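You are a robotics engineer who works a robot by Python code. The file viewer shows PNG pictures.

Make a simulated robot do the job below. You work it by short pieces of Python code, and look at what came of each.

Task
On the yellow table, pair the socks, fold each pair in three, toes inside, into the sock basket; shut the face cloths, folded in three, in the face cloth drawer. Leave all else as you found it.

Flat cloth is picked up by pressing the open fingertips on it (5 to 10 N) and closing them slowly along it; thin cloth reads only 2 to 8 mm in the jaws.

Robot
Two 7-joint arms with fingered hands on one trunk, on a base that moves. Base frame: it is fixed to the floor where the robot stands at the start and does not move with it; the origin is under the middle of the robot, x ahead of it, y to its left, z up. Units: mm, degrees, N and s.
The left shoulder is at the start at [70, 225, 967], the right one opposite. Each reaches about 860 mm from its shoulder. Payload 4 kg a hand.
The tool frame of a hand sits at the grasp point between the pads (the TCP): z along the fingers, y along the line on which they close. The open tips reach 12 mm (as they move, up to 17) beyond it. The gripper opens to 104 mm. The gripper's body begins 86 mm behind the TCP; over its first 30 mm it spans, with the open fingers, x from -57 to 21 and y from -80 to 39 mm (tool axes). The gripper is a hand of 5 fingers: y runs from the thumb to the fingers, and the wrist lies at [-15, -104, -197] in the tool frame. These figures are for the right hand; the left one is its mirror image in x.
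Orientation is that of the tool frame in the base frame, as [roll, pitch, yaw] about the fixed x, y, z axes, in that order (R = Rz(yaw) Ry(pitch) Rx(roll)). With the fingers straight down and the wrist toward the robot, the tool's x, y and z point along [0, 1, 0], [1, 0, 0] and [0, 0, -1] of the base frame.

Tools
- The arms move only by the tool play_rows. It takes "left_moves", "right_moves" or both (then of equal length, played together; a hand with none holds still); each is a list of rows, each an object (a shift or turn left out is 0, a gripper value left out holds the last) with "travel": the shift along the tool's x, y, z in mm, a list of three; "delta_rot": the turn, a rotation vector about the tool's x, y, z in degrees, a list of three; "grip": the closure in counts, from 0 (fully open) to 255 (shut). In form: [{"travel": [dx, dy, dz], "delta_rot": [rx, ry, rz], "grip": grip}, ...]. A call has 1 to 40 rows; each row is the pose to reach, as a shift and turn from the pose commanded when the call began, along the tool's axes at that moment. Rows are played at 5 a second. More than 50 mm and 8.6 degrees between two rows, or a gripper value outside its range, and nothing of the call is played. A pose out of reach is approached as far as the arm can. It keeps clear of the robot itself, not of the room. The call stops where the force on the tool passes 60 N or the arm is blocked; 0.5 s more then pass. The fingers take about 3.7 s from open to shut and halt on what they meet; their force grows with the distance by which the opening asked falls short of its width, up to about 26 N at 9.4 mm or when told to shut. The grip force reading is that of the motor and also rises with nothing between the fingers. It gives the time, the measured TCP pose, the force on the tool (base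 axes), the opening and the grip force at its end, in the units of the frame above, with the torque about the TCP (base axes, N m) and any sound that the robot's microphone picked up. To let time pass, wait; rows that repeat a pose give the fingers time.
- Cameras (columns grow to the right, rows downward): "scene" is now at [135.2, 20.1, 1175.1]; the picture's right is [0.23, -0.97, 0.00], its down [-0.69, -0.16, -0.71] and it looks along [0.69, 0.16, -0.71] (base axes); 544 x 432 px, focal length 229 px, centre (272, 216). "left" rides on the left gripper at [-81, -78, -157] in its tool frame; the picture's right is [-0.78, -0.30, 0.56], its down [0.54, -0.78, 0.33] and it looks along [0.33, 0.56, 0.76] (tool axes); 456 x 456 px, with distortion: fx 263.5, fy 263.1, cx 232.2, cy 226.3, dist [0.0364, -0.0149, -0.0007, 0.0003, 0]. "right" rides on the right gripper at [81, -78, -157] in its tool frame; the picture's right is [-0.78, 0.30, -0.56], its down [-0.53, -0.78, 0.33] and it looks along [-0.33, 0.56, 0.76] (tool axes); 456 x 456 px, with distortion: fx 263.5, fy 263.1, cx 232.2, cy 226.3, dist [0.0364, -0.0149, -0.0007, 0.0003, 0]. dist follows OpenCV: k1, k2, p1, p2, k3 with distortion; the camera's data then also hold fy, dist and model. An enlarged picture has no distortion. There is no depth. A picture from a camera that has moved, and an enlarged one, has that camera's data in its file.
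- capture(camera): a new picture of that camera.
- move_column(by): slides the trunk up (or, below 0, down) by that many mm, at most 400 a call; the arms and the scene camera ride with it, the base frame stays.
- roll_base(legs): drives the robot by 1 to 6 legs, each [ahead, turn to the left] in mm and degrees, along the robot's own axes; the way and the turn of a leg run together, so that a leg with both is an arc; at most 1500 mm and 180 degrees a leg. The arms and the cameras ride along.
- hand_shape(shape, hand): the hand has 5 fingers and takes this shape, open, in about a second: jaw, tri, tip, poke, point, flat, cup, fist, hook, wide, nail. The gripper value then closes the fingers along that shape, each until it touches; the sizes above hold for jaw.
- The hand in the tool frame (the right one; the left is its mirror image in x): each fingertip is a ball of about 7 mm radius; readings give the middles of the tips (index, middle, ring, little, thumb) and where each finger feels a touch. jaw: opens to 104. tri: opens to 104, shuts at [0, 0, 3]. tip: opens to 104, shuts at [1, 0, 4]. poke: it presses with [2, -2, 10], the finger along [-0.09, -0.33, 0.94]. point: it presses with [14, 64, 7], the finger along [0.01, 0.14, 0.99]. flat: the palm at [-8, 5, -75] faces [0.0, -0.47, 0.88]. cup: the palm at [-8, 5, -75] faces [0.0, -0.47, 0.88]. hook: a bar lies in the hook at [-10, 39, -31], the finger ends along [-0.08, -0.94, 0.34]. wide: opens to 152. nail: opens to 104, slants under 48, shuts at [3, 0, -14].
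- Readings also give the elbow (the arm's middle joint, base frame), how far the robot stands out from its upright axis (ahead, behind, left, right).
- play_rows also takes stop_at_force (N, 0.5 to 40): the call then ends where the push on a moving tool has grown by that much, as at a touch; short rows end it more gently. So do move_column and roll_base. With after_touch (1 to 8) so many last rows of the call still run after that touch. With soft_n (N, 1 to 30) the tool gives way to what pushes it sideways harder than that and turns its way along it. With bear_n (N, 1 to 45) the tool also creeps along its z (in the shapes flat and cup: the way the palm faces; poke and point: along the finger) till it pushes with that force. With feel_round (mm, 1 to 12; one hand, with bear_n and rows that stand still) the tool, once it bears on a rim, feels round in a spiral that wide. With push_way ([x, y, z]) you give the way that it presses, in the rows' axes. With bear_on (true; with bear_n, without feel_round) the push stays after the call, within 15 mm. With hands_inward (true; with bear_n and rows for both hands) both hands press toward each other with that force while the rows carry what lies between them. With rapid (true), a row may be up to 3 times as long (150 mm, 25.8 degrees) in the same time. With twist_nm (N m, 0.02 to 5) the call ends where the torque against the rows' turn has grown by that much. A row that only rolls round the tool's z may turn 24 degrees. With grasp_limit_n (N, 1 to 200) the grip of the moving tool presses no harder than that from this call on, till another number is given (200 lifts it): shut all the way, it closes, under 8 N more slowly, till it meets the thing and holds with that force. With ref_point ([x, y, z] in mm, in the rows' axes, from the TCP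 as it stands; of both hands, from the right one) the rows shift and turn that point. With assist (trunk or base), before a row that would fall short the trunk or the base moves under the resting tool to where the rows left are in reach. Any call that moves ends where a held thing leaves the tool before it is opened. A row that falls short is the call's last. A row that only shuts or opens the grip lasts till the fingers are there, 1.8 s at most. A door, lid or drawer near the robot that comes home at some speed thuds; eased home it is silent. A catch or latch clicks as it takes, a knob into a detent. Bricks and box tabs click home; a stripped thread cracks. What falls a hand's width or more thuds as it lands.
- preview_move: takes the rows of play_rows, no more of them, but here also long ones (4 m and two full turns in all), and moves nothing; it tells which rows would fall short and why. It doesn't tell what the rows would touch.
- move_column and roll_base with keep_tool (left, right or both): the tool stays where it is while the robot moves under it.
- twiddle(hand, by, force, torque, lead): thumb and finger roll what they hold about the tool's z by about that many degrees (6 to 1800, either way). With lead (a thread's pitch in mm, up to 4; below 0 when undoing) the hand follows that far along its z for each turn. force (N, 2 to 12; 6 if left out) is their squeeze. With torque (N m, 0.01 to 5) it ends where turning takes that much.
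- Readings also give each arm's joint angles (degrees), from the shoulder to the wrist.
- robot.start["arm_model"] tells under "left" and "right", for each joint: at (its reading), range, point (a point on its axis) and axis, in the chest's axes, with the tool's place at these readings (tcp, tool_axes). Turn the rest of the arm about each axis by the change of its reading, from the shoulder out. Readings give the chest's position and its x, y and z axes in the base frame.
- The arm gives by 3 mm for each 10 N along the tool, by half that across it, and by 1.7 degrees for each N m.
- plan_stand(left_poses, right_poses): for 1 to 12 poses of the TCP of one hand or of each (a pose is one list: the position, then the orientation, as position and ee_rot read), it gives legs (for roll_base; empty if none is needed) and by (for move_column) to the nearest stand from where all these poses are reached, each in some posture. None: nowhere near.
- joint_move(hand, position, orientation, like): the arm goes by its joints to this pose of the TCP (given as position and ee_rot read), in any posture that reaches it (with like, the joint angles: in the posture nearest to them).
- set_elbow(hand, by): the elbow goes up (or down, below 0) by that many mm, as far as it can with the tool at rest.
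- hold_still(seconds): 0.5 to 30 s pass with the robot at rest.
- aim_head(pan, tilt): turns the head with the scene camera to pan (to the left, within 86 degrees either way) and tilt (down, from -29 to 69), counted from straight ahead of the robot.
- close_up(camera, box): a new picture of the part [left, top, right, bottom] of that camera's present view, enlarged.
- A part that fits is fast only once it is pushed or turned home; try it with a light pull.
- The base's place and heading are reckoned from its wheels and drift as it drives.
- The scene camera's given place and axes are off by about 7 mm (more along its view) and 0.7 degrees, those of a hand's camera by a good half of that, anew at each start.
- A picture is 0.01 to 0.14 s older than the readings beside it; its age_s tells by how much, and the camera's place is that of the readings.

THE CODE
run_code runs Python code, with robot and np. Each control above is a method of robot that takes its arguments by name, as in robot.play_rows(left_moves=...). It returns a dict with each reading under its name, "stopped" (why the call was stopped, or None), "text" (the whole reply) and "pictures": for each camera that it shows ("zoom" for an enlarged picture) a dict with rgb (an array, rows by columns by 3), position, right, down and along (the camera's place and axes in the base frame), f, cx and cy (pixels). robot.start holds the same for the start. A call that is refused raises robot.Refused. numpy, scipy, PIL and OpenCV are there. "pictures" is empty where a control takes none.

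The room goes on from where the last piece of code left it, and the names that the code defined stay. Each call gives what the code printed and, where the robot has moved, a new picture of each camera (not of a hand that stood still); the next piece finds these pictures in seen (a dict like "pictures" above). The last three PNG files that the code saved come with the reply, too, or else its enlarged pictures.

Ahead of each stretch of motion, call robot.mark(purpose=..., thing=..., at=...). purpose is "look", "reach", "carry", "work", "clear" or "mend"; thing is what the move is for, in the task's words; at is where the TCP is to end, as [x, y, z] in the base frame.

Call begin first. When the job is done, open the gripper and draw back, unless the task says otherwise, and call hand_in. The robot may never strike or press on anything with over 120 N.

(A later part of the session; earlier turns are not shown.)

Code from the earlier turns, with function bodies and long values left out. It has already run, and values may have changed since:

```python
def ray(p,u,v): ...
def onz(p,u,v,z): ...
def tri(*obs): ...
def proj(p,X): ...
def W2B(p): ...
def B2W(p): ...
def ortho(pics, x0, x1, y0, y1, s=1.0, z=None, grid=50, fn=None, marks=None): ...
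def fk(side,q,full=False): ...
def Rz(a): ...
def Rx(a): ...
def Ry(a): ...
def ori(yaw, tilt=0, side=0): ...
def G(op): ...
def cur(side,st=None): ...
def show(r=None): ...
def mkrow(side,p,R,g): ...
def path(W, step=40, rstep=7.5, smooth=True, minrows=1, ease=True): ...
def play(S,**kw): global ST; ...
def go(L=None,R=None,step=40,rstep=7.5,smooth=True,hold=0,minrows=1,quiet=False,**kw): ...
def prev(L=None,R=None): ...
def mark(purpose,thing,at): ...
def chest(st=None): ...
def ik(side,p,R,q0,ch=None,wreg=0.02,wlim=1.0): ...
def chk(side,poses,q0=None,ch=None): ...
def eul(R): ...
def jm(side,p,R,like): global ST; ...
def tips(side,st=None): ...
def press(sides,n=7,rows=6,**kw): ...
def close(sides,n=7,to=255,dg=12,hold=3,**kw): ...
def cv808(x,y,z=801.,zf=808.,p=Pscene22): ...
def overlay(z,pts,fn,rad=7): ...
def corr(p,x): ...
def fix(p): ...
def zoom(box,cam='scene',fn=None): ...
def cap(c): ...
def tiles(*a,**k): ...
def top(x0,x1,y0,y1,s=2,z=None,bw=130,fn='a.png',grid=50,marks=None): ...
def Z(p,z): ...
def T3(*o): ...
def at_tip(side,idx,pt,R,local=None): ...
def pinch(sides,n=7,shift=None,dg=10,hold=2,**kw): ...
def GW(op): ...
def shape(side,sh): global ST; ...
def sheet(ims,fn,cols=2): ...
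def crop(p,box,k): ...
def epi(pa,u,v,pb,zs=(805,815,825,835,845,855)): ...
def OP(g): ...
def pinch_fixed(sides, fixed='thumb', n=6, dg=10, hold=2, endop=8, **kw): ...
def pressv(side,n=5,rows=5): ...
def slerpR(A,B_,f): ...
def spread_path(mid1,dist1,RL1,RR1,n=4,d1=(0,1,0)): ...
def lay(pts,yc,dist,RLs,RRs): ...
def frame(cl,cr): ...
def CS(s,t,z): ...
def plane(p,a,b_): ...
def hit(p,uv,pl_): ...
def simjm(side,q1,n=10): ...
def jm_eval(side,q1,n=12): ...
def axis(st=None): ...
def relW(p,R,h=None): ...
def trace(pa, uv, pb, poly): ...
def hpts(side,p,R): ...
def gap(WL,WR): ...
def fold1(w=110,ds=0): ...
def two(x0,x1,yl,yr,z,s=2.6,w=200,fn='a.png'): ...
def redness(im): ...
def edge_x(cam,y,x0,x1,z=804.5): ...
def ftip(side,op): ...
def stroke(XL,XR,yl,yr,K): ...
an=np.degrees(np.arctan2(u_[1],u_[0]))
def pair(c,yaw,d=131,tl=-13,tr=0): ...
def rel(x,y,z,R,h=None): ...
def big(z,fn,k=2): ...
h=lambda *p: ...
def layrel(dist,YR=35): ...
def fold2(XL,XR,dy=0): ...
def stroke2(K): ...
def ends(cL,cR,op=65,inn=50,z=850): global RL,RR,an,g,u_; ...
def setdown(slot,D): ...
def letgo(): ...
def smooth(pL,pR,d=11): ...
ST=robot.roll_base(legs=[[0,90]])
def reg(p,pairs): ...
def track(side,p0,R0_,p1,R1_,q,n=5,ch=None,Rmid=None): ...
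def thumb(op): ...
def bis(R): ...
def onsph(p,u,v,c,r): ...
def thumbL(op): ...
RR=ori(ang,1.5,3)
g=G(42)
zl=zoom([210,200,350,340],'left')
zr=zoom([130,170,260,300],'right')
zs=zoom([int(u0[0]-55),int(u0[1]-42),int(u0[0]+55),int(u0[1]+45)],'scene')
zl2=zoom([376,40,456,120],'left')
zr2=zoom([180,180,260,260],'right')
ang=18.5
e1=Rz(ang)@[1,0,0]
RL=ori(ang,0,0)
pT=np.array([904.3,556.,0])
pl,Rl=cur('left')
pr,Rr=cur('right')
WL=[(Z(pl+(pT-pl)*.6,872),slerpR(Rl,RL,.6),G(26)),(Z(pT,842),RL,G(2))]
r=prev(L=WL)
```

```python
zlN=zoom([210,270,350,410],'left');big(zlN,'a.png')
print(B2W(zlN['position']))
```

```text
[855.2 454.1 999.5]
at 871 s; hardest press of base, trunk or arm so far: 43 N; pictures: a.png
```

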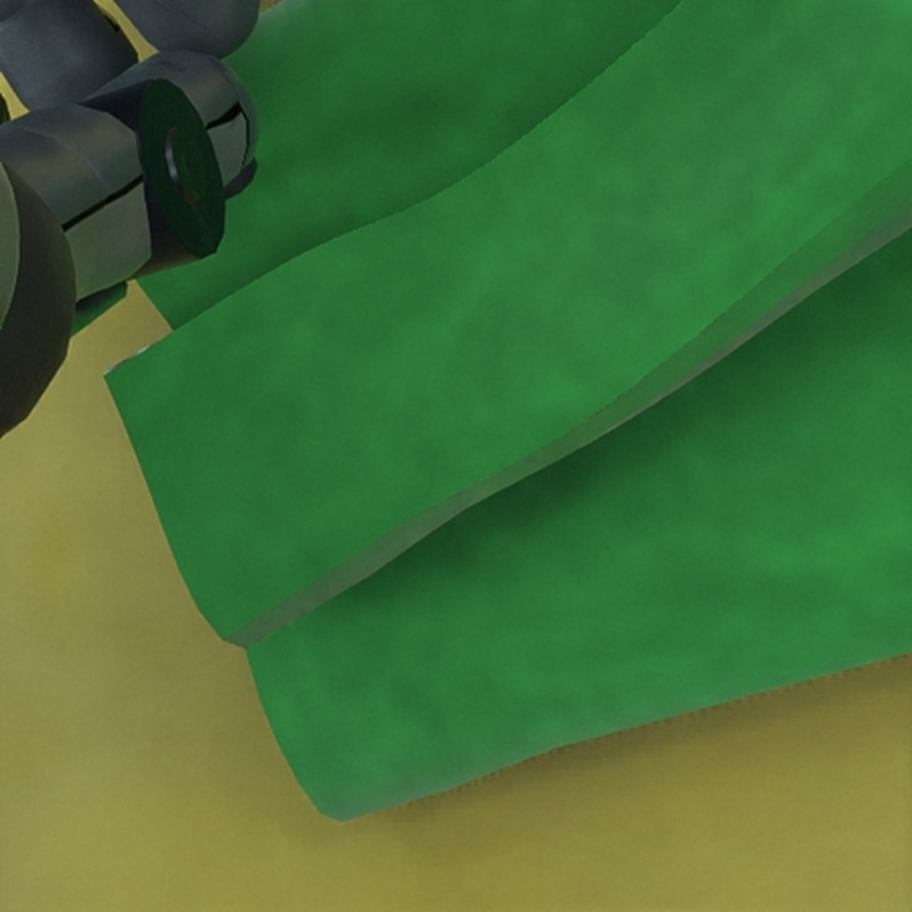

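```python
print('free corner');T3((zl,159/2,533/2),(zlN,104/2,375/2))
print('ridge end');T3((zl,302/2,697/2),(zlN,243/2,647/2))
print('near corner');T3((zl,393/2,843/2),(zlN,340/2,821/2))
polyF=np.array([(104,375),(175,330),(300,255),(440,192),(560,105),(685,0)])/2
for uv in [(230,465),(280,420),(340,380),(400,330),(460,255)]: print('free',trace(zl,np.array(uv)/2,zlN,polyF))
pN=cap('left')
polyFar=np.array([(248,277),(300,242),(350,211),(400,181),(456,149)])
for uv in [(220,280),(300,205),(400,103),(510,3)]: print('far',trace(zl,np.array(uv)/2,pN,polyFar))
polyR=np.array([(243,647),(350,585),(460,515),(600,440),(750,340),(910,228)])/2
for uv in [(400,600),(480,510),(560,425),(660,315)]: print('ridge',trace(zl,np.array(uv)/2,zlN,polyR))
```

```text
free corner
[870.2 566.3 838.8] [0.2, 0.2]
ridge end
[844.1 556.2 829.8] [0.1, 0.1]
near corner
[826.5 557.8 809.3] [0.2, 0.2]
free (0.0, array([875.4, 553.5, 838. ]), array([102.6, 155.9]))
free (0.2, array([879.5, 545.4, 835.3]), array([141.4, 132.7]))
free (0.0, array([883.8, 537.1, 829.3]), array([188.6, 110.1]))
free (0.0, array([888.4, 527.2, 825.7]), array([236.6,  84. ]))
free (0.0, array([893.9, 514.5, 827.8]), array([286.5,  47.1]))
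far (0.6, array([901.9, 546.2, 838.8]), array([248., 277.]))
far (0.2, array([908.1, 531.8, 837.1]), array([265.9, 264.9]))
far (0.2, array([916.9, 513. , 834.7]), array([291., 248.]))
far (0.2, array([929.1, 493.7, 825.3]), array([320.7, 229.2]))
ridge (0.2, array([851.7, 539.4, 827.9]), array([195.9, 279.2]))
ridge (0.0, array([858. , 524.2, 829.4]), array([261.4, 240.7]))
ridge (0.0, array([864.2, 510. , 829.5]), array([328.4, 201. ]))
ridge (0.2, array([873.4, 492.8, 826.8]), array([416.4, 141. ]))
at 871 s; hardest press of base, trunk or arm so far: 43 N; pictures: none, as the robot has not moved
```

```python
pT=np.array([901.5,554.,0])
go(L=[(Z(pT,822),RL,G(2))],step=8,quiet=True,stop_at_force=8)
r=press(['left'],n=4,rows=6);print(tips('left'))
big(zoom([180,220,380,420],'left'),'a.png')
ortho(cap('left'),820,960,460,620,s=5,grid=20,fn='b.png',marks=tips('left'),z=814)
```

```text
t 873.4 stopped: None
  left [901.2 553.3 821.8] yaw 18 z [-0.0, -0.0, -1.0] F [-1.6  1.5  4.6] open 2.7 gf 0.1 q [30, 40, -61, 121, 9, -94, 82]
  right [881.1 324.3 884.6] yaw 6 z [-0.01, 0.05, -1.0] F [-0.8 -0.2 -0.1] open 57.1 gf 0.1 q [72, 37, -99, 126, 29, -78, 92]
[[911.  549.7 817.9]
 [905.6 566.2 817.9]
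 [900.4 582.5 820.5]
 [897.2 597.9 834.3]
 [893.3 551.  818.3]]
at 873 s; hardest press of base, trunk or arm so far: 43 N; pictures: scene, left, a.png, b.png
```

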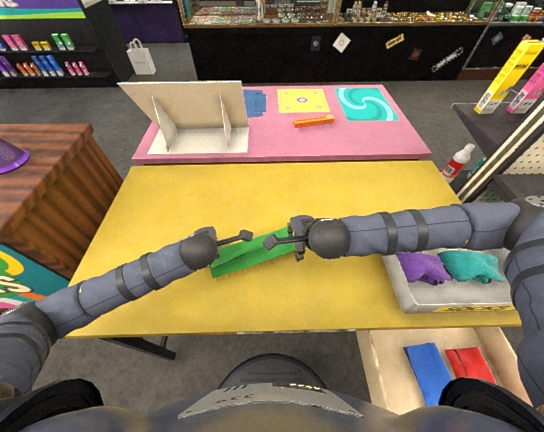

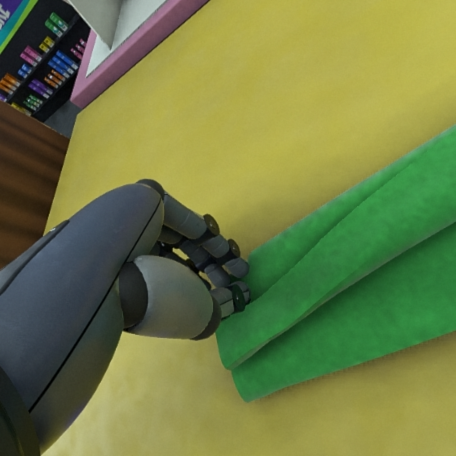

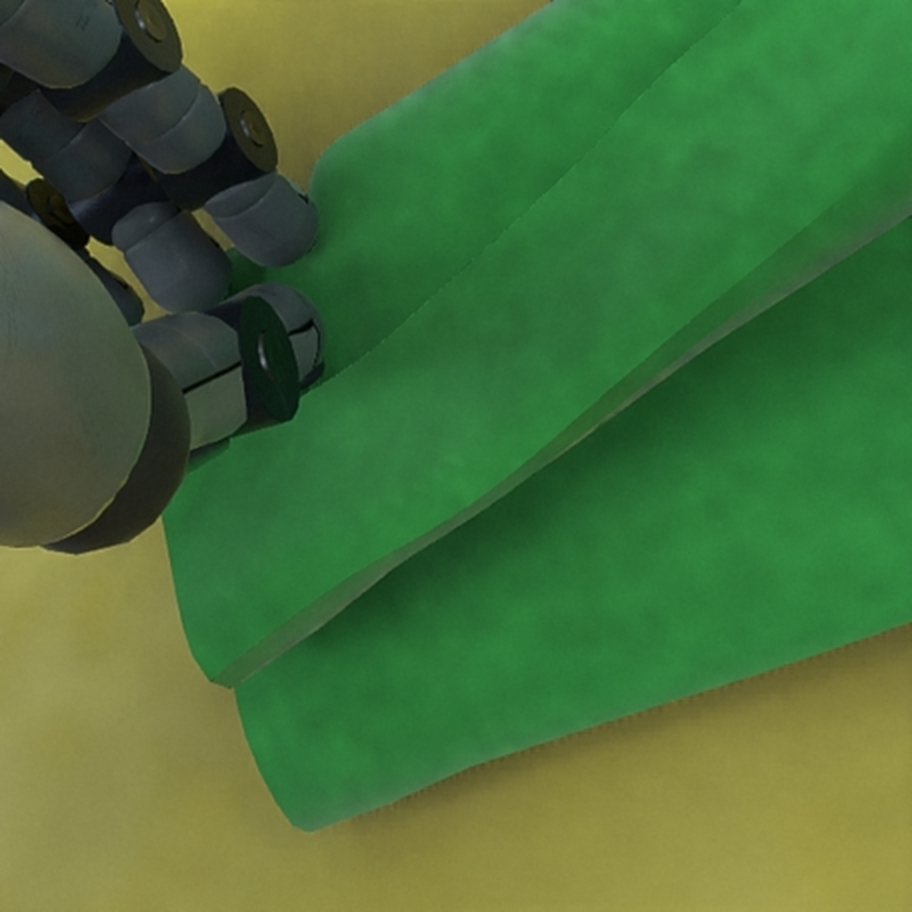

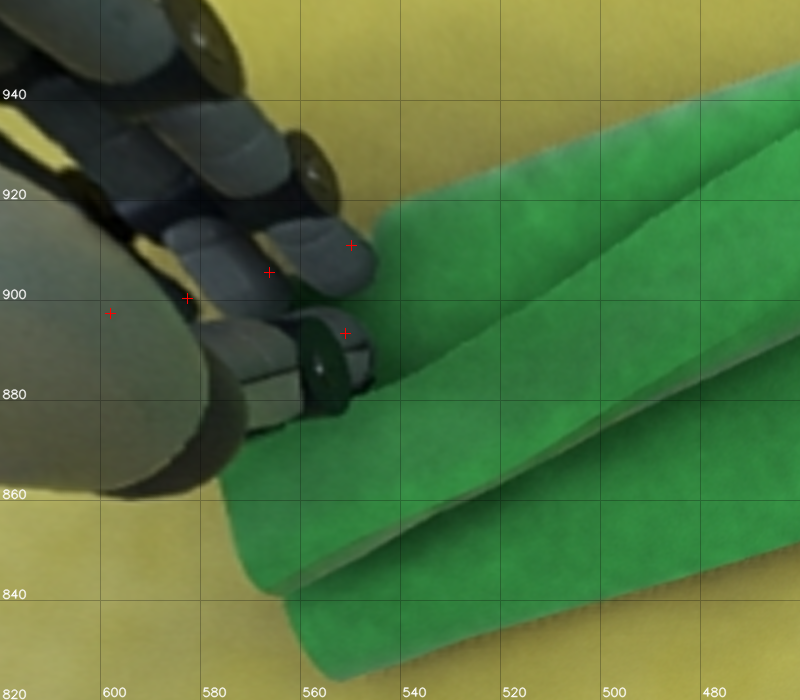

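```python
pl,Rl=cur('left');f0=pl+Rl@ftip('left',3)
S=[]
for op in list(np.linspace(3,48,10)[1:])+[48]:
    t=-np.degrees(np.arctan(2.0/(op+15)))*min(1,(op-3)/15)
    Rk=ori(ang,t,0);S.append((f0-Rk@ftip('left',op),Rk,G(op)))
r=play({'left':S},bear_n=4);show(r);print(tips('left'))
big(zoom([150,180,410,440],'left'),'a.png')
```

```text
t 875.9 stopped: None
  left [880.1 546.7 818.2] yaw 18 z [-0.03, -0.0, -1.0] F [-0.3  1.7  3.1] open 50.2 gf 0.1 q [29, 39, -62, 123, 8, -96, 83]
  right [881.4 324.3 884.5] yaw 6 z [-0.01, 0.05, -1.0] F [-0.7 -0.2 -0.1] open 57.1 gf 0.0 q [72, 37, -99, 126, 29, -78, 92]
[[911.4 549.6 813.1]
 [906.2 566.7 813.2]
 [901.  583.3 816.1]
 [898.2 597.3 829. ]
 [846.8 536.2 816.4]]
at 876 s; hardest press of base, trunk or arm so far: 43 N; pictures: scene, left, a.png
```

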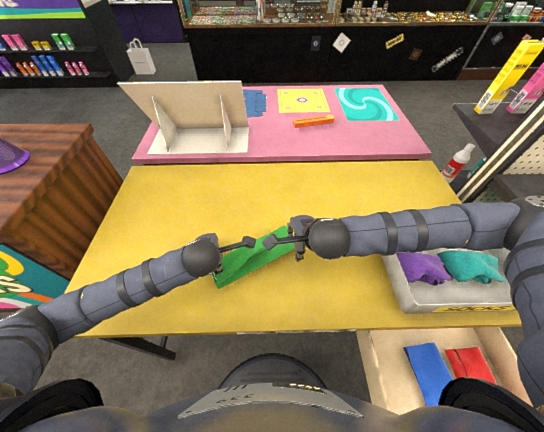

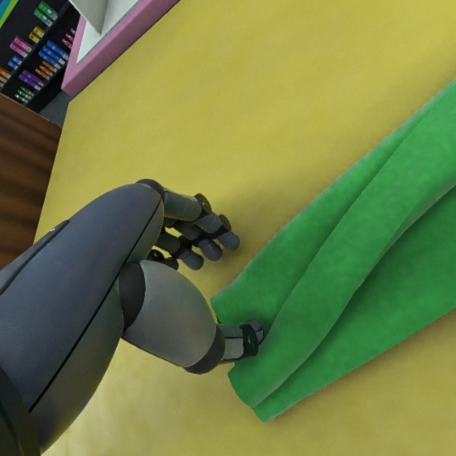

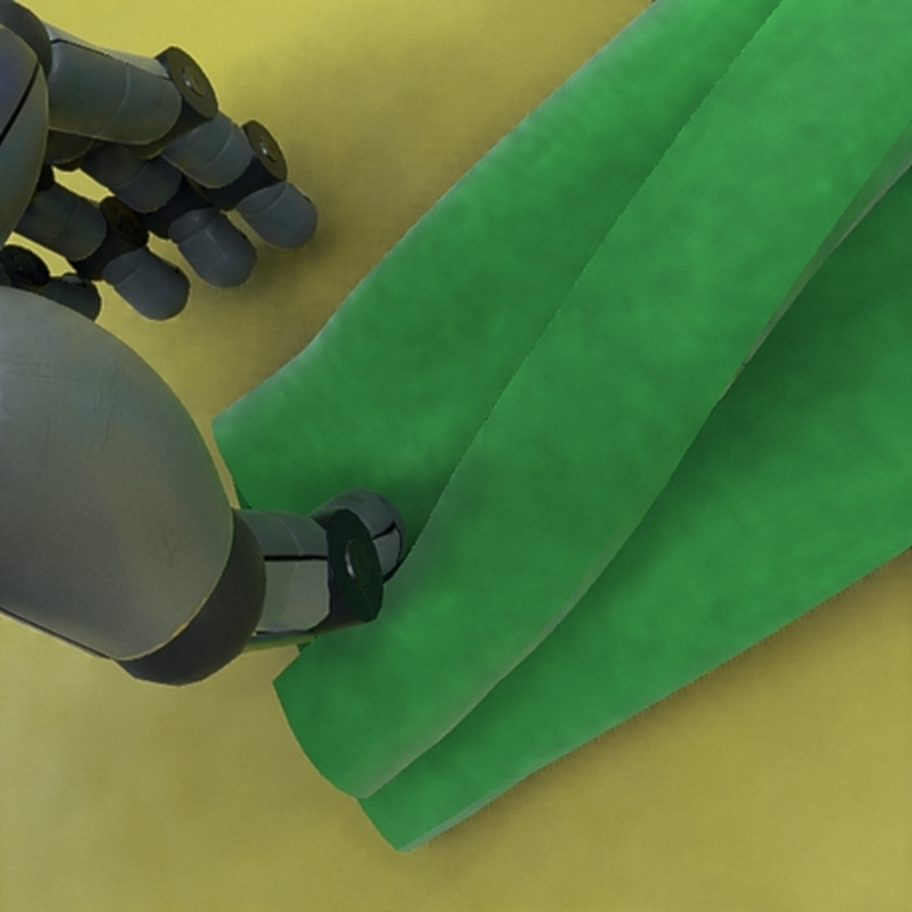

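```python
ortho(cap('left'),770,930,430,610,s=5,grid=20,fn='a.png',marks=tips('left'),z=820)
T=top(760,1040,260,620,s=2.4,z=818,fn='b.png')
```

```text
at 876 s; hardest press of base, trunk or arm so far: 43 N; pictures: a.png, b.png
```

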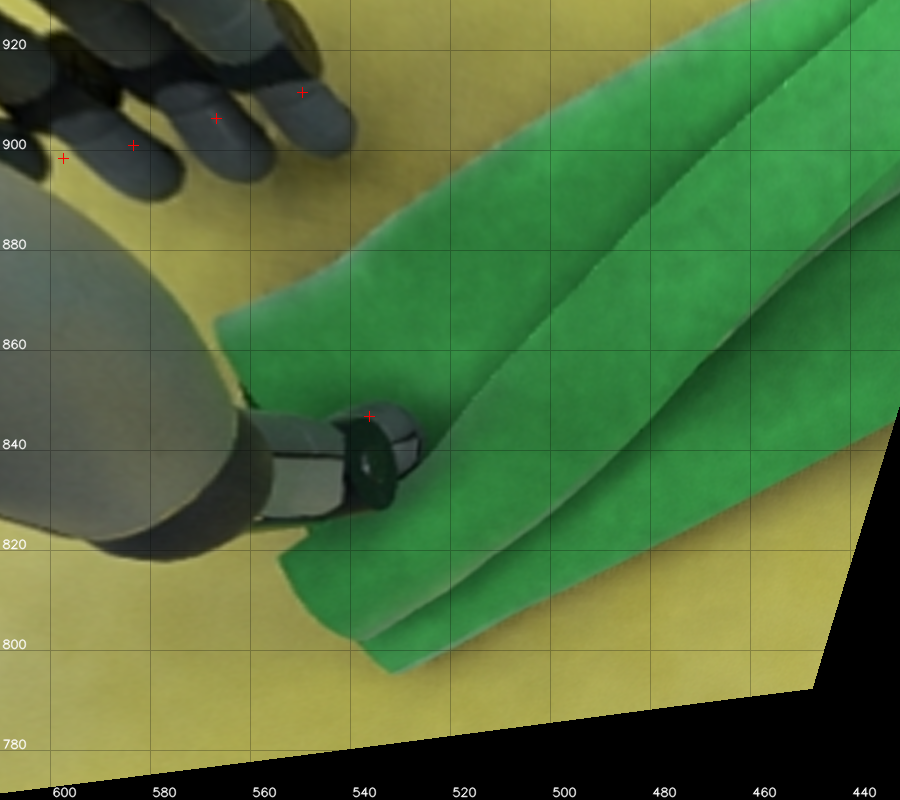

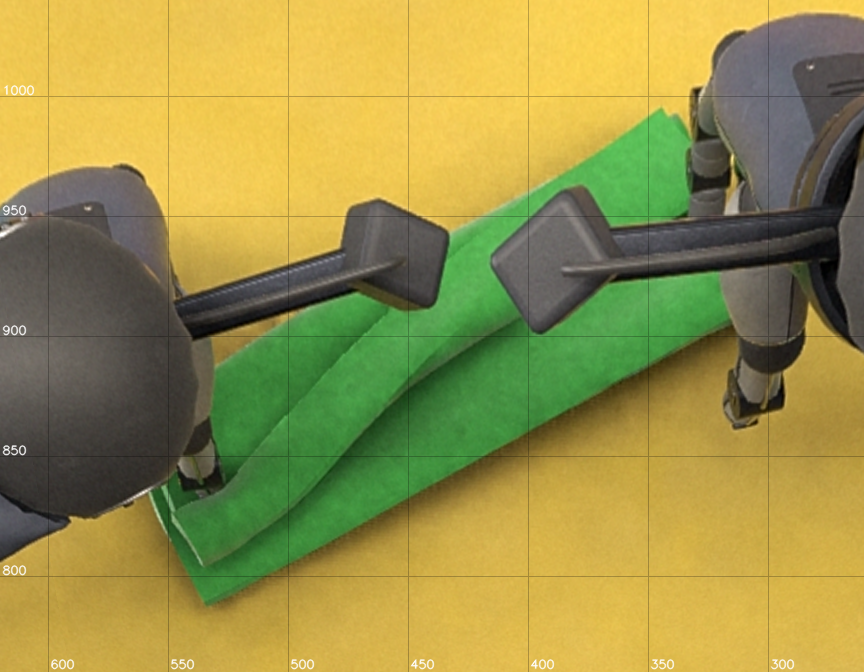

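```python
pl,Rl=cur('left');ang=29;e1=Rz(ang)@[1,0,0];e2=Rz(ang)@[0,1,0]
RL=ori(ang,-3,0);pT=np.array([858,531.5,0])
WL=[(pl+[0,0,20],Rl,G(42)),(Z(pl+(pT-pl)*.55,846),slerpR(Rl,RL,.6),G(22)),(Z(pT,842),RL,G(4)),(Z(pT,823),RL,G(2))]
pr,Rr=cur('right');gap(WL+[(Z(pT-38*e1,820),ori(ang,-3))],[(pr,Rr)]*5);r=prev(L=WL)
if 'every row' in r['text']:
    mark('mend','green face cloth',Z(pT,822))
    go(L=WL,step=6,rstep=3,quiet=True)
    r=press(['left'],n=4,rows=5);print(tips('left'))
    big(zoom([150,180,410,440],'left'),'a.png')
```

```text
gap,dist [(41, 229), (34, 227), (31, 225), (28, 222), (24, 219), (22, 217), (20, 215), (19, 213), (20, 213), (28, 214), (18, 207)]
every row is in reach
left fingertips at the last pose, as now bent (base frame): [[655.0, 807.0, 817.0], [642.0, 819.0, 817.0], [629.0, 830.0, 820.0], [621.0, 842.0, 832.0], [607.0, 762.0, 821.0]]
t 880.8 stopped: None
  left [858.  531.9 822.1] yaw 29 z [-0.04, -0.03, -1.0] F [-1.3  0.5  5.2] open 2.2 gf 0.1 q [26, 33, -61, 124, 5, -107, 91]
  right [881.2 324.4 884.5] yaw 6 z [-0.01, 0.05, -1.0] F [-0.9 -0.2 -0.1] open 57.1 gf 0.1 q [72, 37, -99, 126, 29, -78, 92]
[[867.1 530.2 818.4]
 [859.6 544.8 818.1]
 [851.6 560.4 822. ]
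 [847.4 573.6 833.5]
 [850.2 527.  819.8]]
at 881 s; hardest press of base, trunk or arm so far: 43 N; pictures: scene, left, a.png
```

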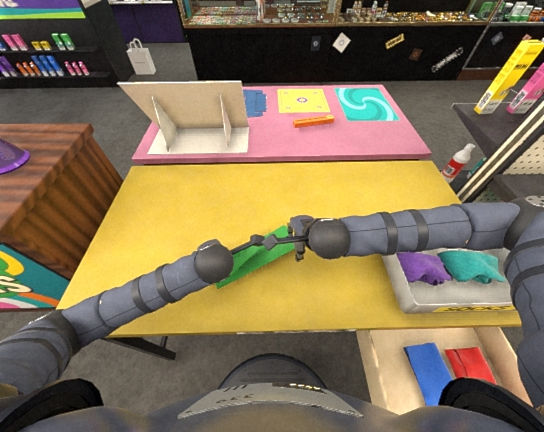

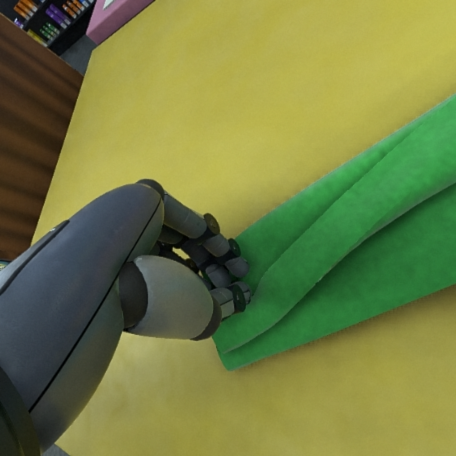

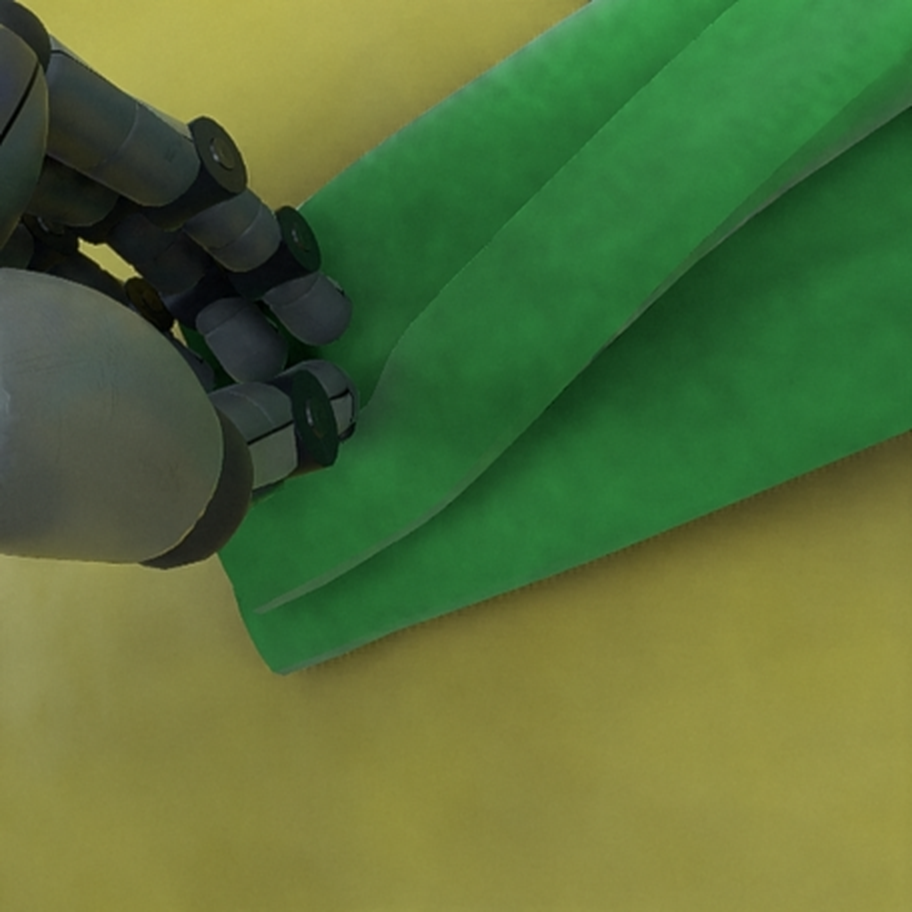

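```python
pl,Rl=cur('left');f0=pl+Rl@ftip('left',2)
S=[]
for op in list(np.linspace(2,70,14)[1:])+[70]:
    t=-np.degrees(np.arctan(min(2.2,.9+(op-2)*.08)/(op+15)))
    Rk=ori(ang,t,0);S.append((f0-Rk@ftip('left',op),Rk,G(op)))
r=play({'left':S},bear_n=4);show(r);print(tips('left'))
big(zoom([150,150,456,456],'left'),'a.png')
T=top(760,1040,260,620,s=2.4,z=818,fn='b.png')
```

```text
t 884.1 stopped: None
  left [827.7 515.  822.8] yaw 29 z [-0.03, -0.01, -1.0] F [0.6 0.4 1.9] open 73.2 gf 0.0 q [24, 30, -65, 127, 0, -112, 93]
  right [881.3 324.5 884.6] yaw 6 z [-0.01, 0.05, -1.0] F [-0.9 -0.3 -0.1] open 57.1 gf 0.1 q [72, 37, -99, 126, 29, -78, 92]
[[870.7 531.2 818.2]
 [862.6 547.4 817.4]
 [850.8 560.1 821.5]
 [845.2 573.6 834.4]
 [789.9 494.3 821.7]]
at 884 s; hardest press of base, trunk or arm so far: 43 N; pictures: scene, left, a.png, b.png
```

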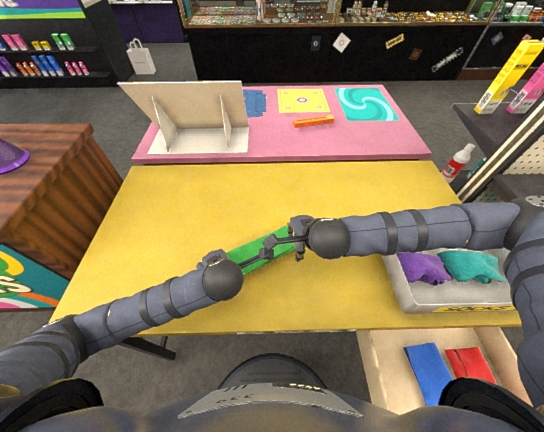

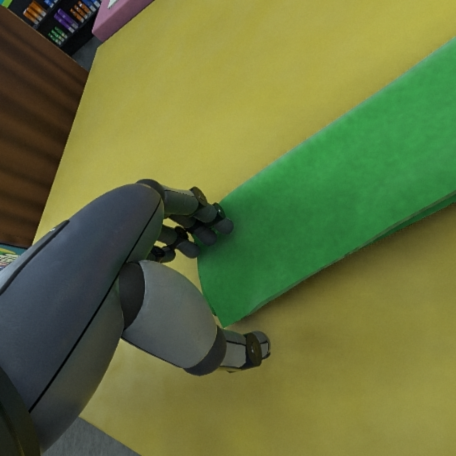

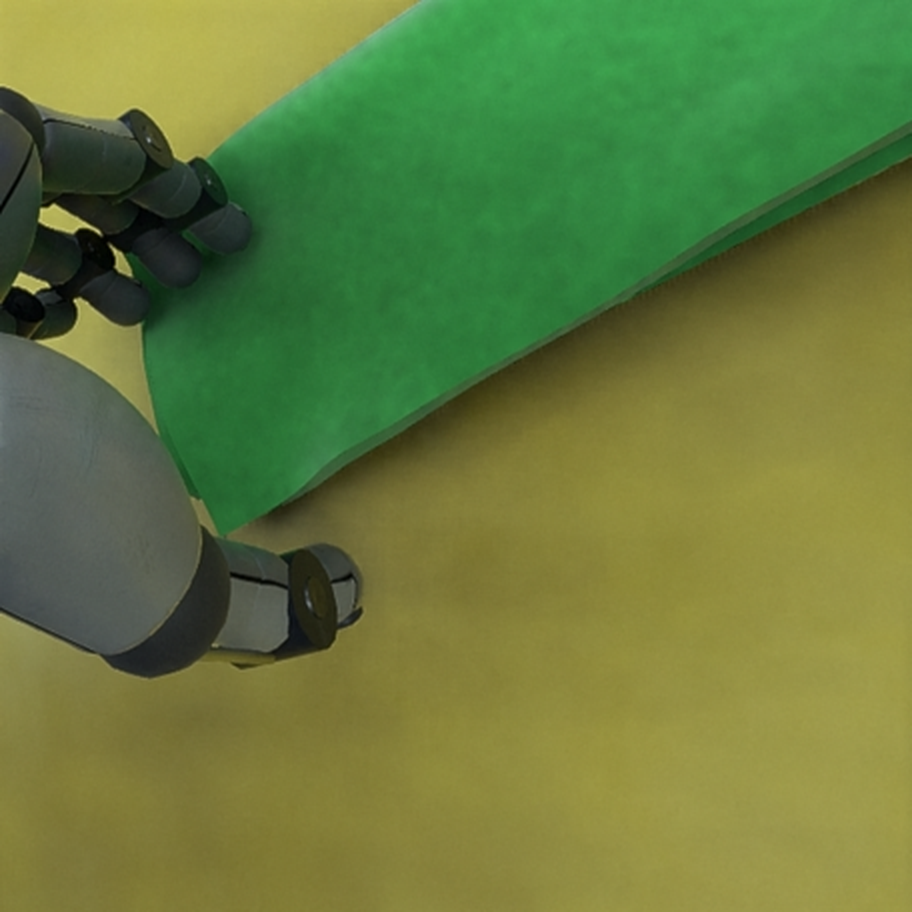

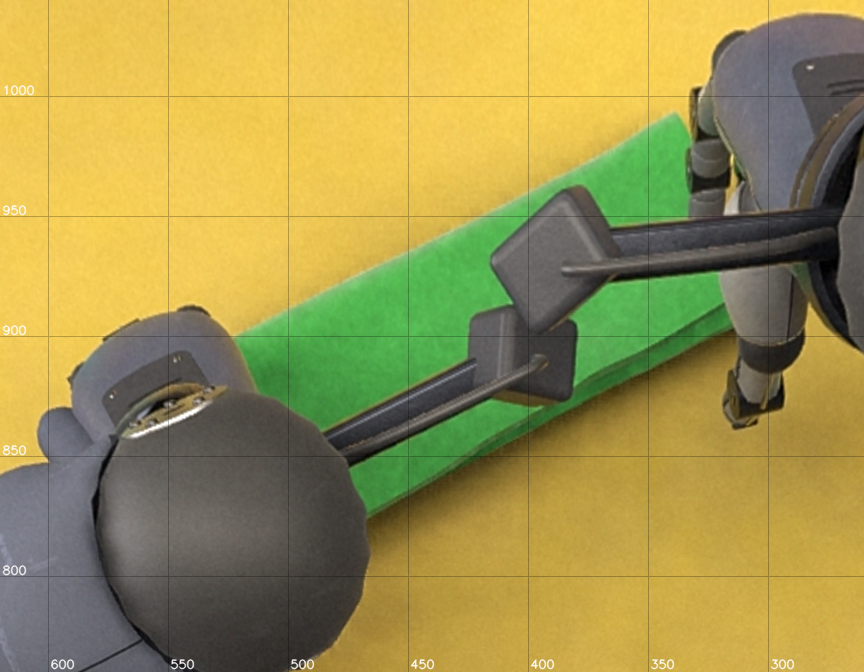

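```python
ortho(cap('right'),780,1020,280,540,s=3.4,grid=20,fn='a.png',marks=tips('right'),z=820)
big(zoom([0,90,270,360],'right'),'b.png')
WL,WR=ends((833,552),(949,316))
pl,Rl=cur('left');pr,Rr=cur('right')
WL=[(pl+[0,0,28],Rl,G(70))]+WL;WR=[(pr+[8,-6,4],slerpR(Rr,RR,.12),g)]+WR
print(an);gap(WL,WR);r=prev(L=WL,R=WR)
chk('left',[w[:2] for w in WL]);chk('right',[w[:2] for w in WR])
```

```text
116.17528998175993
gap,dist [(13, 208), (11, 209), (16, 209), (28, 208), (46, 207), (66, 206), (88, 204), (112, 202), (136, 200), (137, 197), (131, 194), (124, 190), (116, 185), (108, 180), (98, 173), (88, 167), (83, 163)]
every row is in reach
left fingertips at the last pose, as now bent (base frame): [[664.0, 728.0, 847.0], [676.0, 740.0, 847.0], [685.0, 755.0, 851.0], [695.0, 765.0, 864.0], [605.0, 795.0, 845.0]]
right fingertips at the last pose, as now bent (base frame): [[722.0, 671.0, 847.0], [733.0, 684.0, 847.0], [745.0, 696.0, 851.0], [753.0, 708.0, 863.0], [778.0, 625.0, 846.0]]
left [828. 515. 851.] q [  42   34  -79  130   15 -115  108] err 0.0 margin 0 elbow [ 718.  787. 1008.]
left [851. 521. 880.] q [ 51  55 -80 135  26 -70  64] err 0.0 margin 9 elbow [ 690.  878. 1091.]
left [855. 507. 850.] q [ 58  58 -87 122  58 -40   7] err 0.0 margin 22 elbow [ 692.  886. 1114.]
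right [889. 318. 889.] q [  75   42 -100  125   32  -65   78] err 0.0 margin 19 elbow [ 748.  -41. 1145.]
right [914. 333. 880.] q [ 73  43 -94 107  76 -41  -3] err 0.0 margin 37 elbow [ 744.  -43. 1138.]
right [927. 361. 850.] q [ 65  26 -82  79 106 -69 -74] err 0.0 margin 46 elbow [ 782.   42. 1089.]
at 884 s; hardest press of base, trunk or arm so far: 43 N; pictures: scene, a.png, b.png
```

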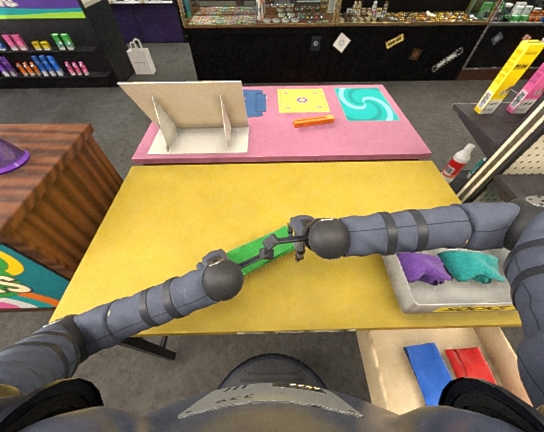

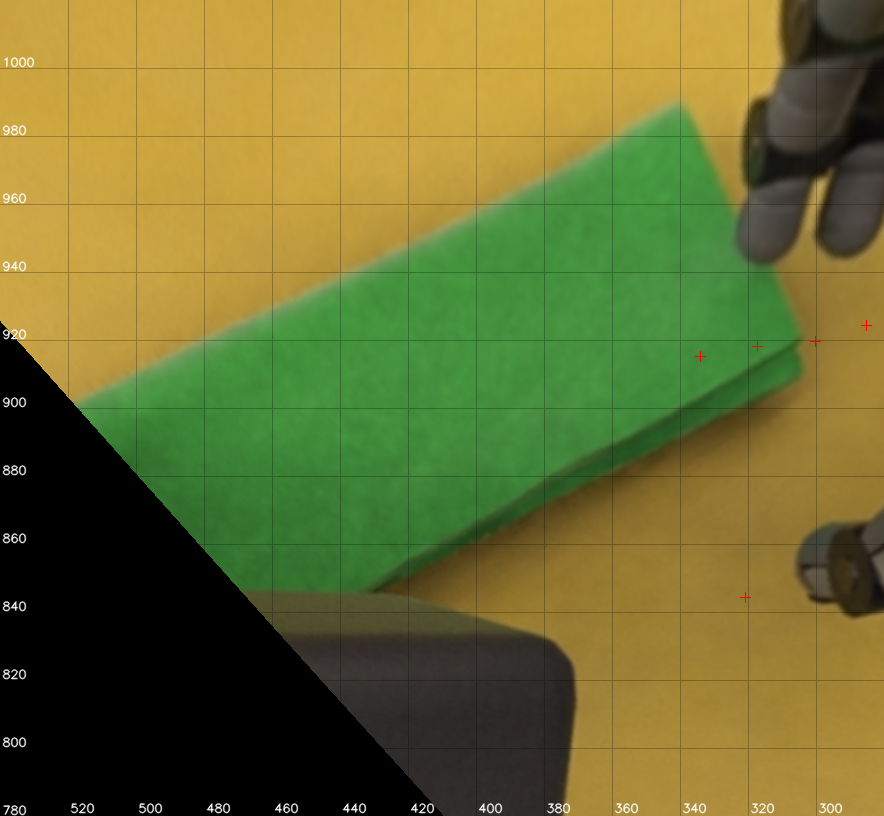

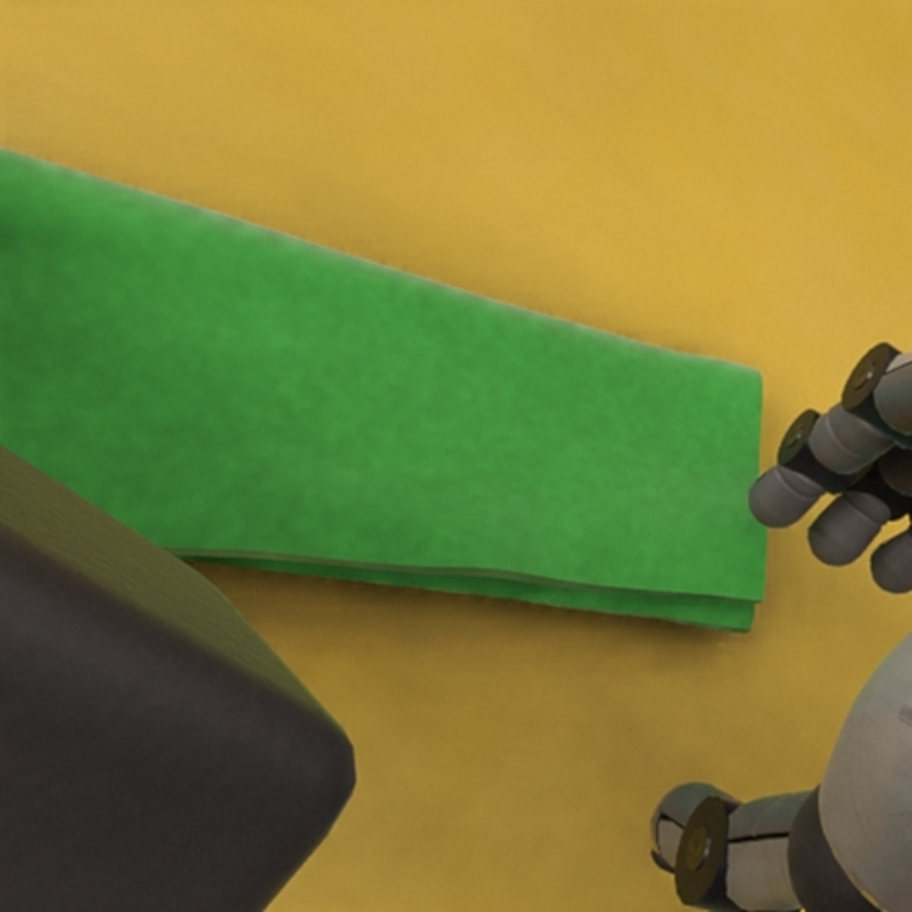

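```python
WL,WR=ends((833,549),(949.5,321.5))
pl,Rl=cur('left');pr,Rr=cur('right')
WL=[(pl+[0,3,26],Rl,G(70))]+WL;WR=[(pr+[12,-8,8],slerpR(Rr,RR,.2),g)]+WR
print(an);gap(WL,WR);r=prev(L=WL,R=WR)
if 'every row' in r['text']:
    mark('reach','folded green face cloth',(WL[-1][0]+WR[-1][0])/2)
    go(L=WL,R=WR,step=26,rstep=8)
    two(770,1010,510,350,816,s=3,w=170)
    print(tips('left')[[0,1,2,4]],tips('right')[[0,1,2,4]])
```

```text
117.11643710728629
gap,dist [(17, 209), (21, 213), (28, 216), (35, 216), (45, 215), (58, 212), (74, 208), (92, 204), (112, 200), (133, 196), (133, 193), (127, 190), (119, 185), (111, 179), (101, 173), (91, 166), (81, 159), (75, 156)]
every row is in reach
left fingertips at the last pose, as now bent (base frame): [[667.0, 727.0, 847.0], [678.0, 739.0, 847.0], [687.0, 754.0, 851.0], [697.0, 764.0, 864.0], [606.0, 792.0, 845.0]]
right fingertips at the last pose, as now bent (base frame): [[720.0, 675.0, 847.0], [731.0, 688.0, 847.0], [743.0, 701.0, 851.0], [750.0, 713.0, 863.0], [777.0, 631.0, 846.0]]
t 888.0 stopped: None
  left [856.2 504.9 849.4] yaw -63 z [0.02, -0.03, -1.0] F [0.5 0.  2.1] open 65.4 gf 0.1 q [55, 57, -84, 122, 56, -42, 8]
  right [926.5 367.  849.7] yaw 118 z [-0.01, 0.02, -1.0] F [-0.5 -2.   0.6] open 64.2 gf 0.0 q [77, 24, -101, 78, 121, -59, -80]
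[[869.4 466.1 846.8]
 [883.4 473.4 846.1]
 [899.2 481.8 850.4]
 [838.  540.9 845.4]] [[903.5 399.1 846.7]
 [918.6 407.  846.4]
 [933.1 415.8 850.7]
 [943.9 331.7 845.4]]
at 888 s; hardest press of base, trunk or arm so far: 43 N; pictures: scene, right, left, a.png
```

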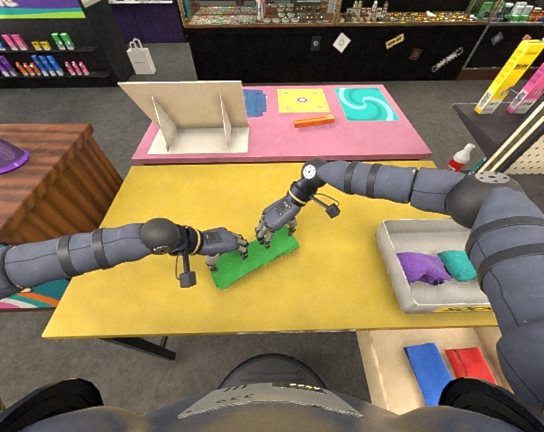

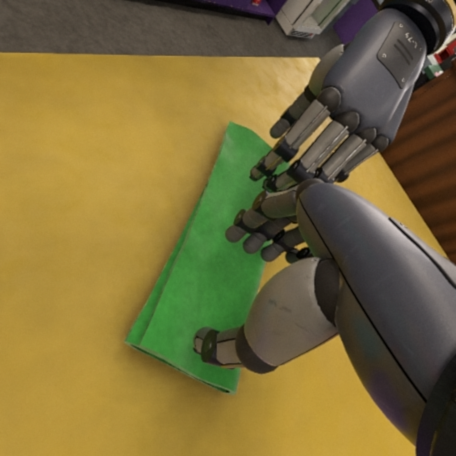

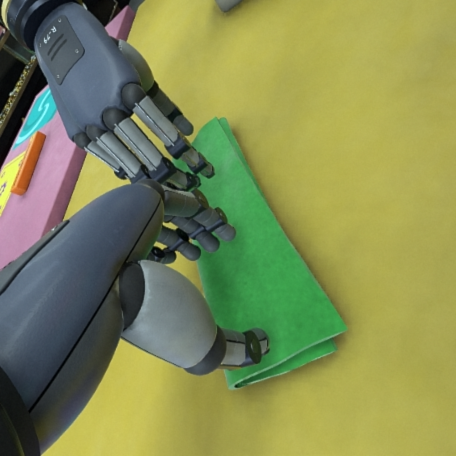

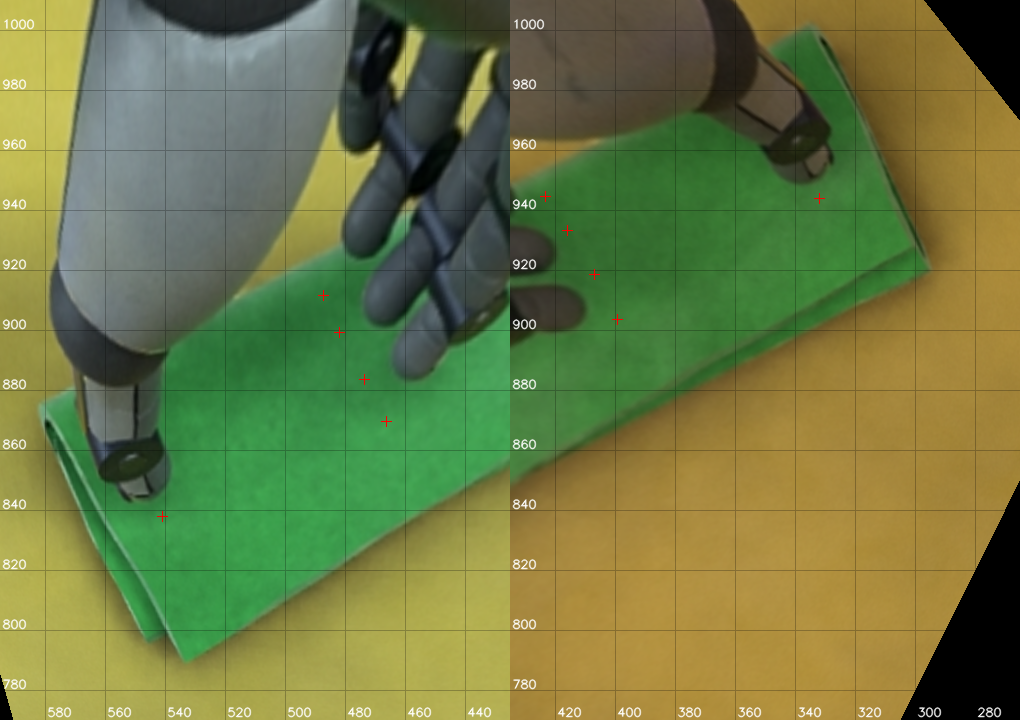

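```python
pL=np.array([855,511,828.]);pR=np.array([934,360,828.])
go(L=[(pL,RL,g)],R=[(pR,RR,g)],step=12,quiet=True)
r=press(['left','right'],n=8,rows=6)
print(tips('left')[[0,1,2,4]],tips('right')[[0,1,2,4]])
r=pinch_fixed(['left','right'],fixed='fingers',n=8,endop=19,grasp_limit_n=16,hold=1)
sheet([zoom([150,180,370,400],'left')['rgb'],zoom([90,180,310,400],'right')['rgb']],'a.png')
```

```text
t 890.6 stopped: None
  left [855.  510.7 820. ] yaw -63 z [0.02, -0.02, -1.0] F [1.7 1.  5.4] open 65.6 gf 0.1 q [52, 57, -85, 119, 54, -38, 6]
  right [934.  359.7 820.7] yaw 117 z [-0.01, 0.02, -1.0] F [-1.7 -0.6  6.7] open 64.7 gf 0.1 q [74, 23, -101, 73, 122, -58, -84]
[[867.4 473.  817.6]
 [882.2 479.9 817.5]
 [898.  487.6 821. ]
 [836.7 546.6 816.1]] [[911.3 392.1 817.7]
 [926.6 399.8 817.4]
 [941.1 408.5 821.8]
 [951.1 324.3 816.4]]
t 894.5 stopped: None
  left [864.7 489.9 818.6] yaw -63 z [0.02, -0.03, -1.0] F [-0.3  1.7  7.5] open 20.2 gf 15.8 q [52, 52, -84, 117, 53, -40, 8]
  right [923.6 380.3 818.7] yaw 117 z [-0.01, 0.03, -1.0] F [-0.6 -1.3  8.7] open 18.8 gf 16.2 q [74, 21, -102, 75, 120, -56, -81]
at 894 s; hardest press of base, trunk or arm so far: 43 N; pictures: scene, right, left, a.png
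```

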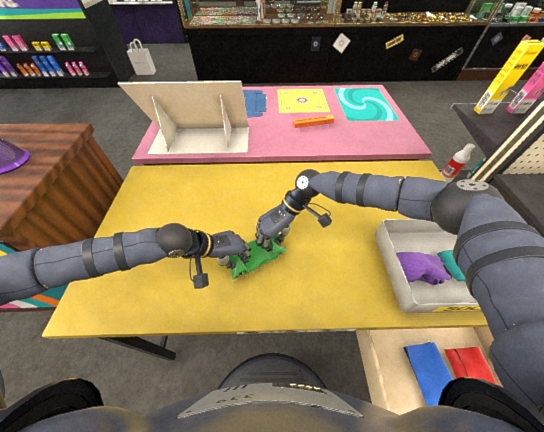

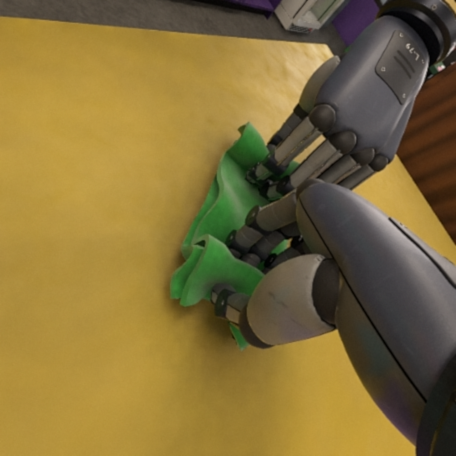

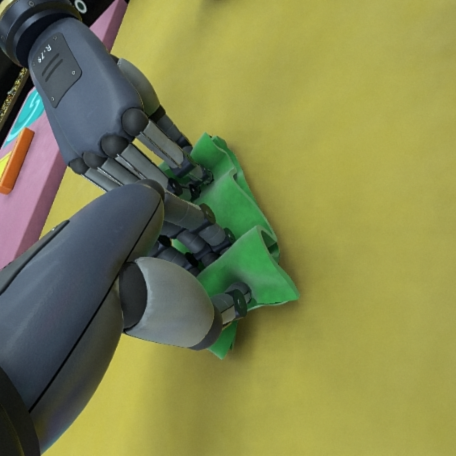

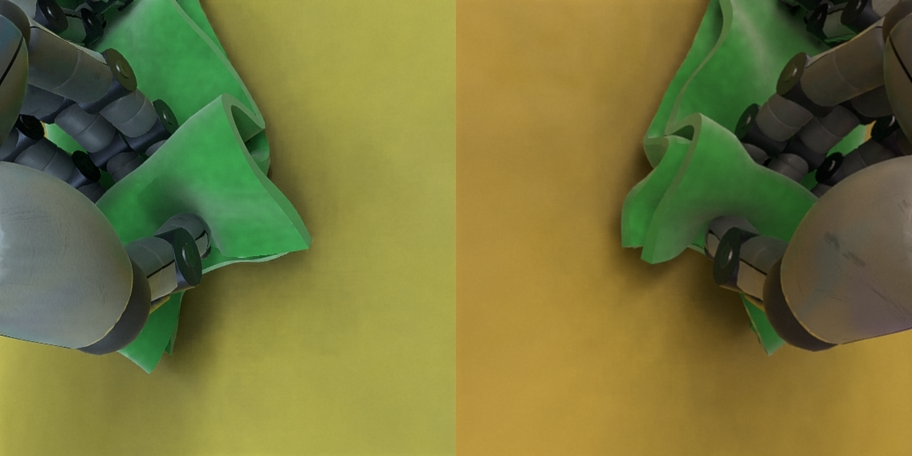

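```python
pl,Rl=cur('left');pr,Rr=cur('right');a_,h_=axis();c0=(pl+pr)/2;D=np.linalg.norm(pl-pr)+1;print(D)
cT,_=rel(335,90,925,np.eye(3))
P=[pair(c0+[0,0,30],an-90,d=D,tl=0,tr=1),pair((c0+cT)/2+[0,0,20],(an-90+h_)/2,d=D,tl=-6,tr=1),pair(cT,h_,d=D,tl=-12,tr=1)]
WL=[p[0] for p in P];WR=[p[1] for p in P];gap(WL,WR)
low=pair(rel(323,88,704,np.eye(3))[0],h_,d=D,tl=-12,tr=1)
chk('left',WL+[low[0]]);chk('right',WR+[low[1]])
r=prev(L=WL+[low[0]],R=WR+[low[1]])
if 'every row' in r['text']:
    mark('carry','folded green face cloth',(517,76,704))
    go(L=WL,R=WR,step=22)
    if not ST['stopped'] and min(ST['left_opening'],ST['right_opening'])>7:
        ST=robot.roll_base(legs=[[0,-90]]);show();print(axis())
        zs=zoom([153,219,323,354],'scene');big(zs,'c.png')
```

```text
125.46505533682937
gap,dist [(43, 125), (40, 126), (37, 125), (33, 125), (30, 125), (28, 125)]
left [866. 491. 849.] q [ 56  53 -83 119  57 -45   8] err 0.0 margin 25 elbow [ 705.  870. 1098.]
left [823. 519. 892.] q [ 62  58 -83 127  73 -55  -9] err 0.0 margin 17 elbow [ 697.  888. 1129.]
left [782. 543. 925.] q [ 68  61 -82 133  83 -65 -20] err 0.0 margin 11 elbow [ 693.  896. 1150.]
left [770. 542. 704.] q [ 45  51 -94 110  60 -43 -28] err 0.0 margin 34 elbow [ 683.  861. 1056.]
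right [923. 379. 849.] q [  76   23 -100   78  119  -59  -78] err 0.0 margin 45 elbow [ 804.   56. 1138.]
right [851. 397. 892.] q [  82   31 -103  105  104  -43  -42] err 0.0 margin 39 elbow [ 790.   12. 1170.]
right [778. 418. 925.] q [ 77  33 -96 126  71 -47   5] err 0.0 margin 18 elbow [ 780.    1. 1151.]
right [766. 416. 704.] q [  53   28 -106  101   52  -30   -6] err 0.0 margin 41 elbow [ 738.   29. 1031.]
every row is in reach
left fingertips at the last pose, as now bent (base frame): [[542.0, 753.0, 695.0], [559.0, 757.0, 694.0], [574.0, 765.0, 697.0], [590.0, 766.0, 709.0], [539.0, 778.0, 702.0]]
right fingertips at the last pose, as now bent (base frame): [[571.0, 661.0, 698.0], [586.0, 668.0, 698.0], [603.0, 670.0, 700.0], [617.0, 674.0, 714.0], [583.0, 638.0, 700.0]]
t 897.3 stopped: None
  left [782.5 543.1 922.1] yaw -92 z [-0.0, 0.21, -0.98] F [0.7 0.5 0. ] open 13.9 gf 15.9 q [70, 60, -85, 133, 82, -64, -20]
  right [778.  418.  922.1] yaw 88 z [-0.01, 0.02, -1.0] F [-0.2  0.7 -1.5] open 14.4 gf 16.1 q [96, 29, -116, 125, 71, -30, 14]
t 901.5 stopped: None
  left [580.6  59.1 921.9] yaw 177 z [0.22, -0.0, -0.98] F [-0.9 -1.3  2. ] open 11.5 gf 15.9 q [70, 60, -85, 133, 82, -64, -19]
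  right [456.2  65.9 921.6] yaw -3 z [0.02, 0.0, -1.0] F [2.7 1.5 0.3] open 10.6 gf 15.9 q [95, 29, -116, 126, 70, -31, 15]
(array([448.1, 398.9,   0. ]), -92.5)
at 901 s; hardest press of base, trunk or arm so far: 43 N; pictures: scene, right, left, c.png
```

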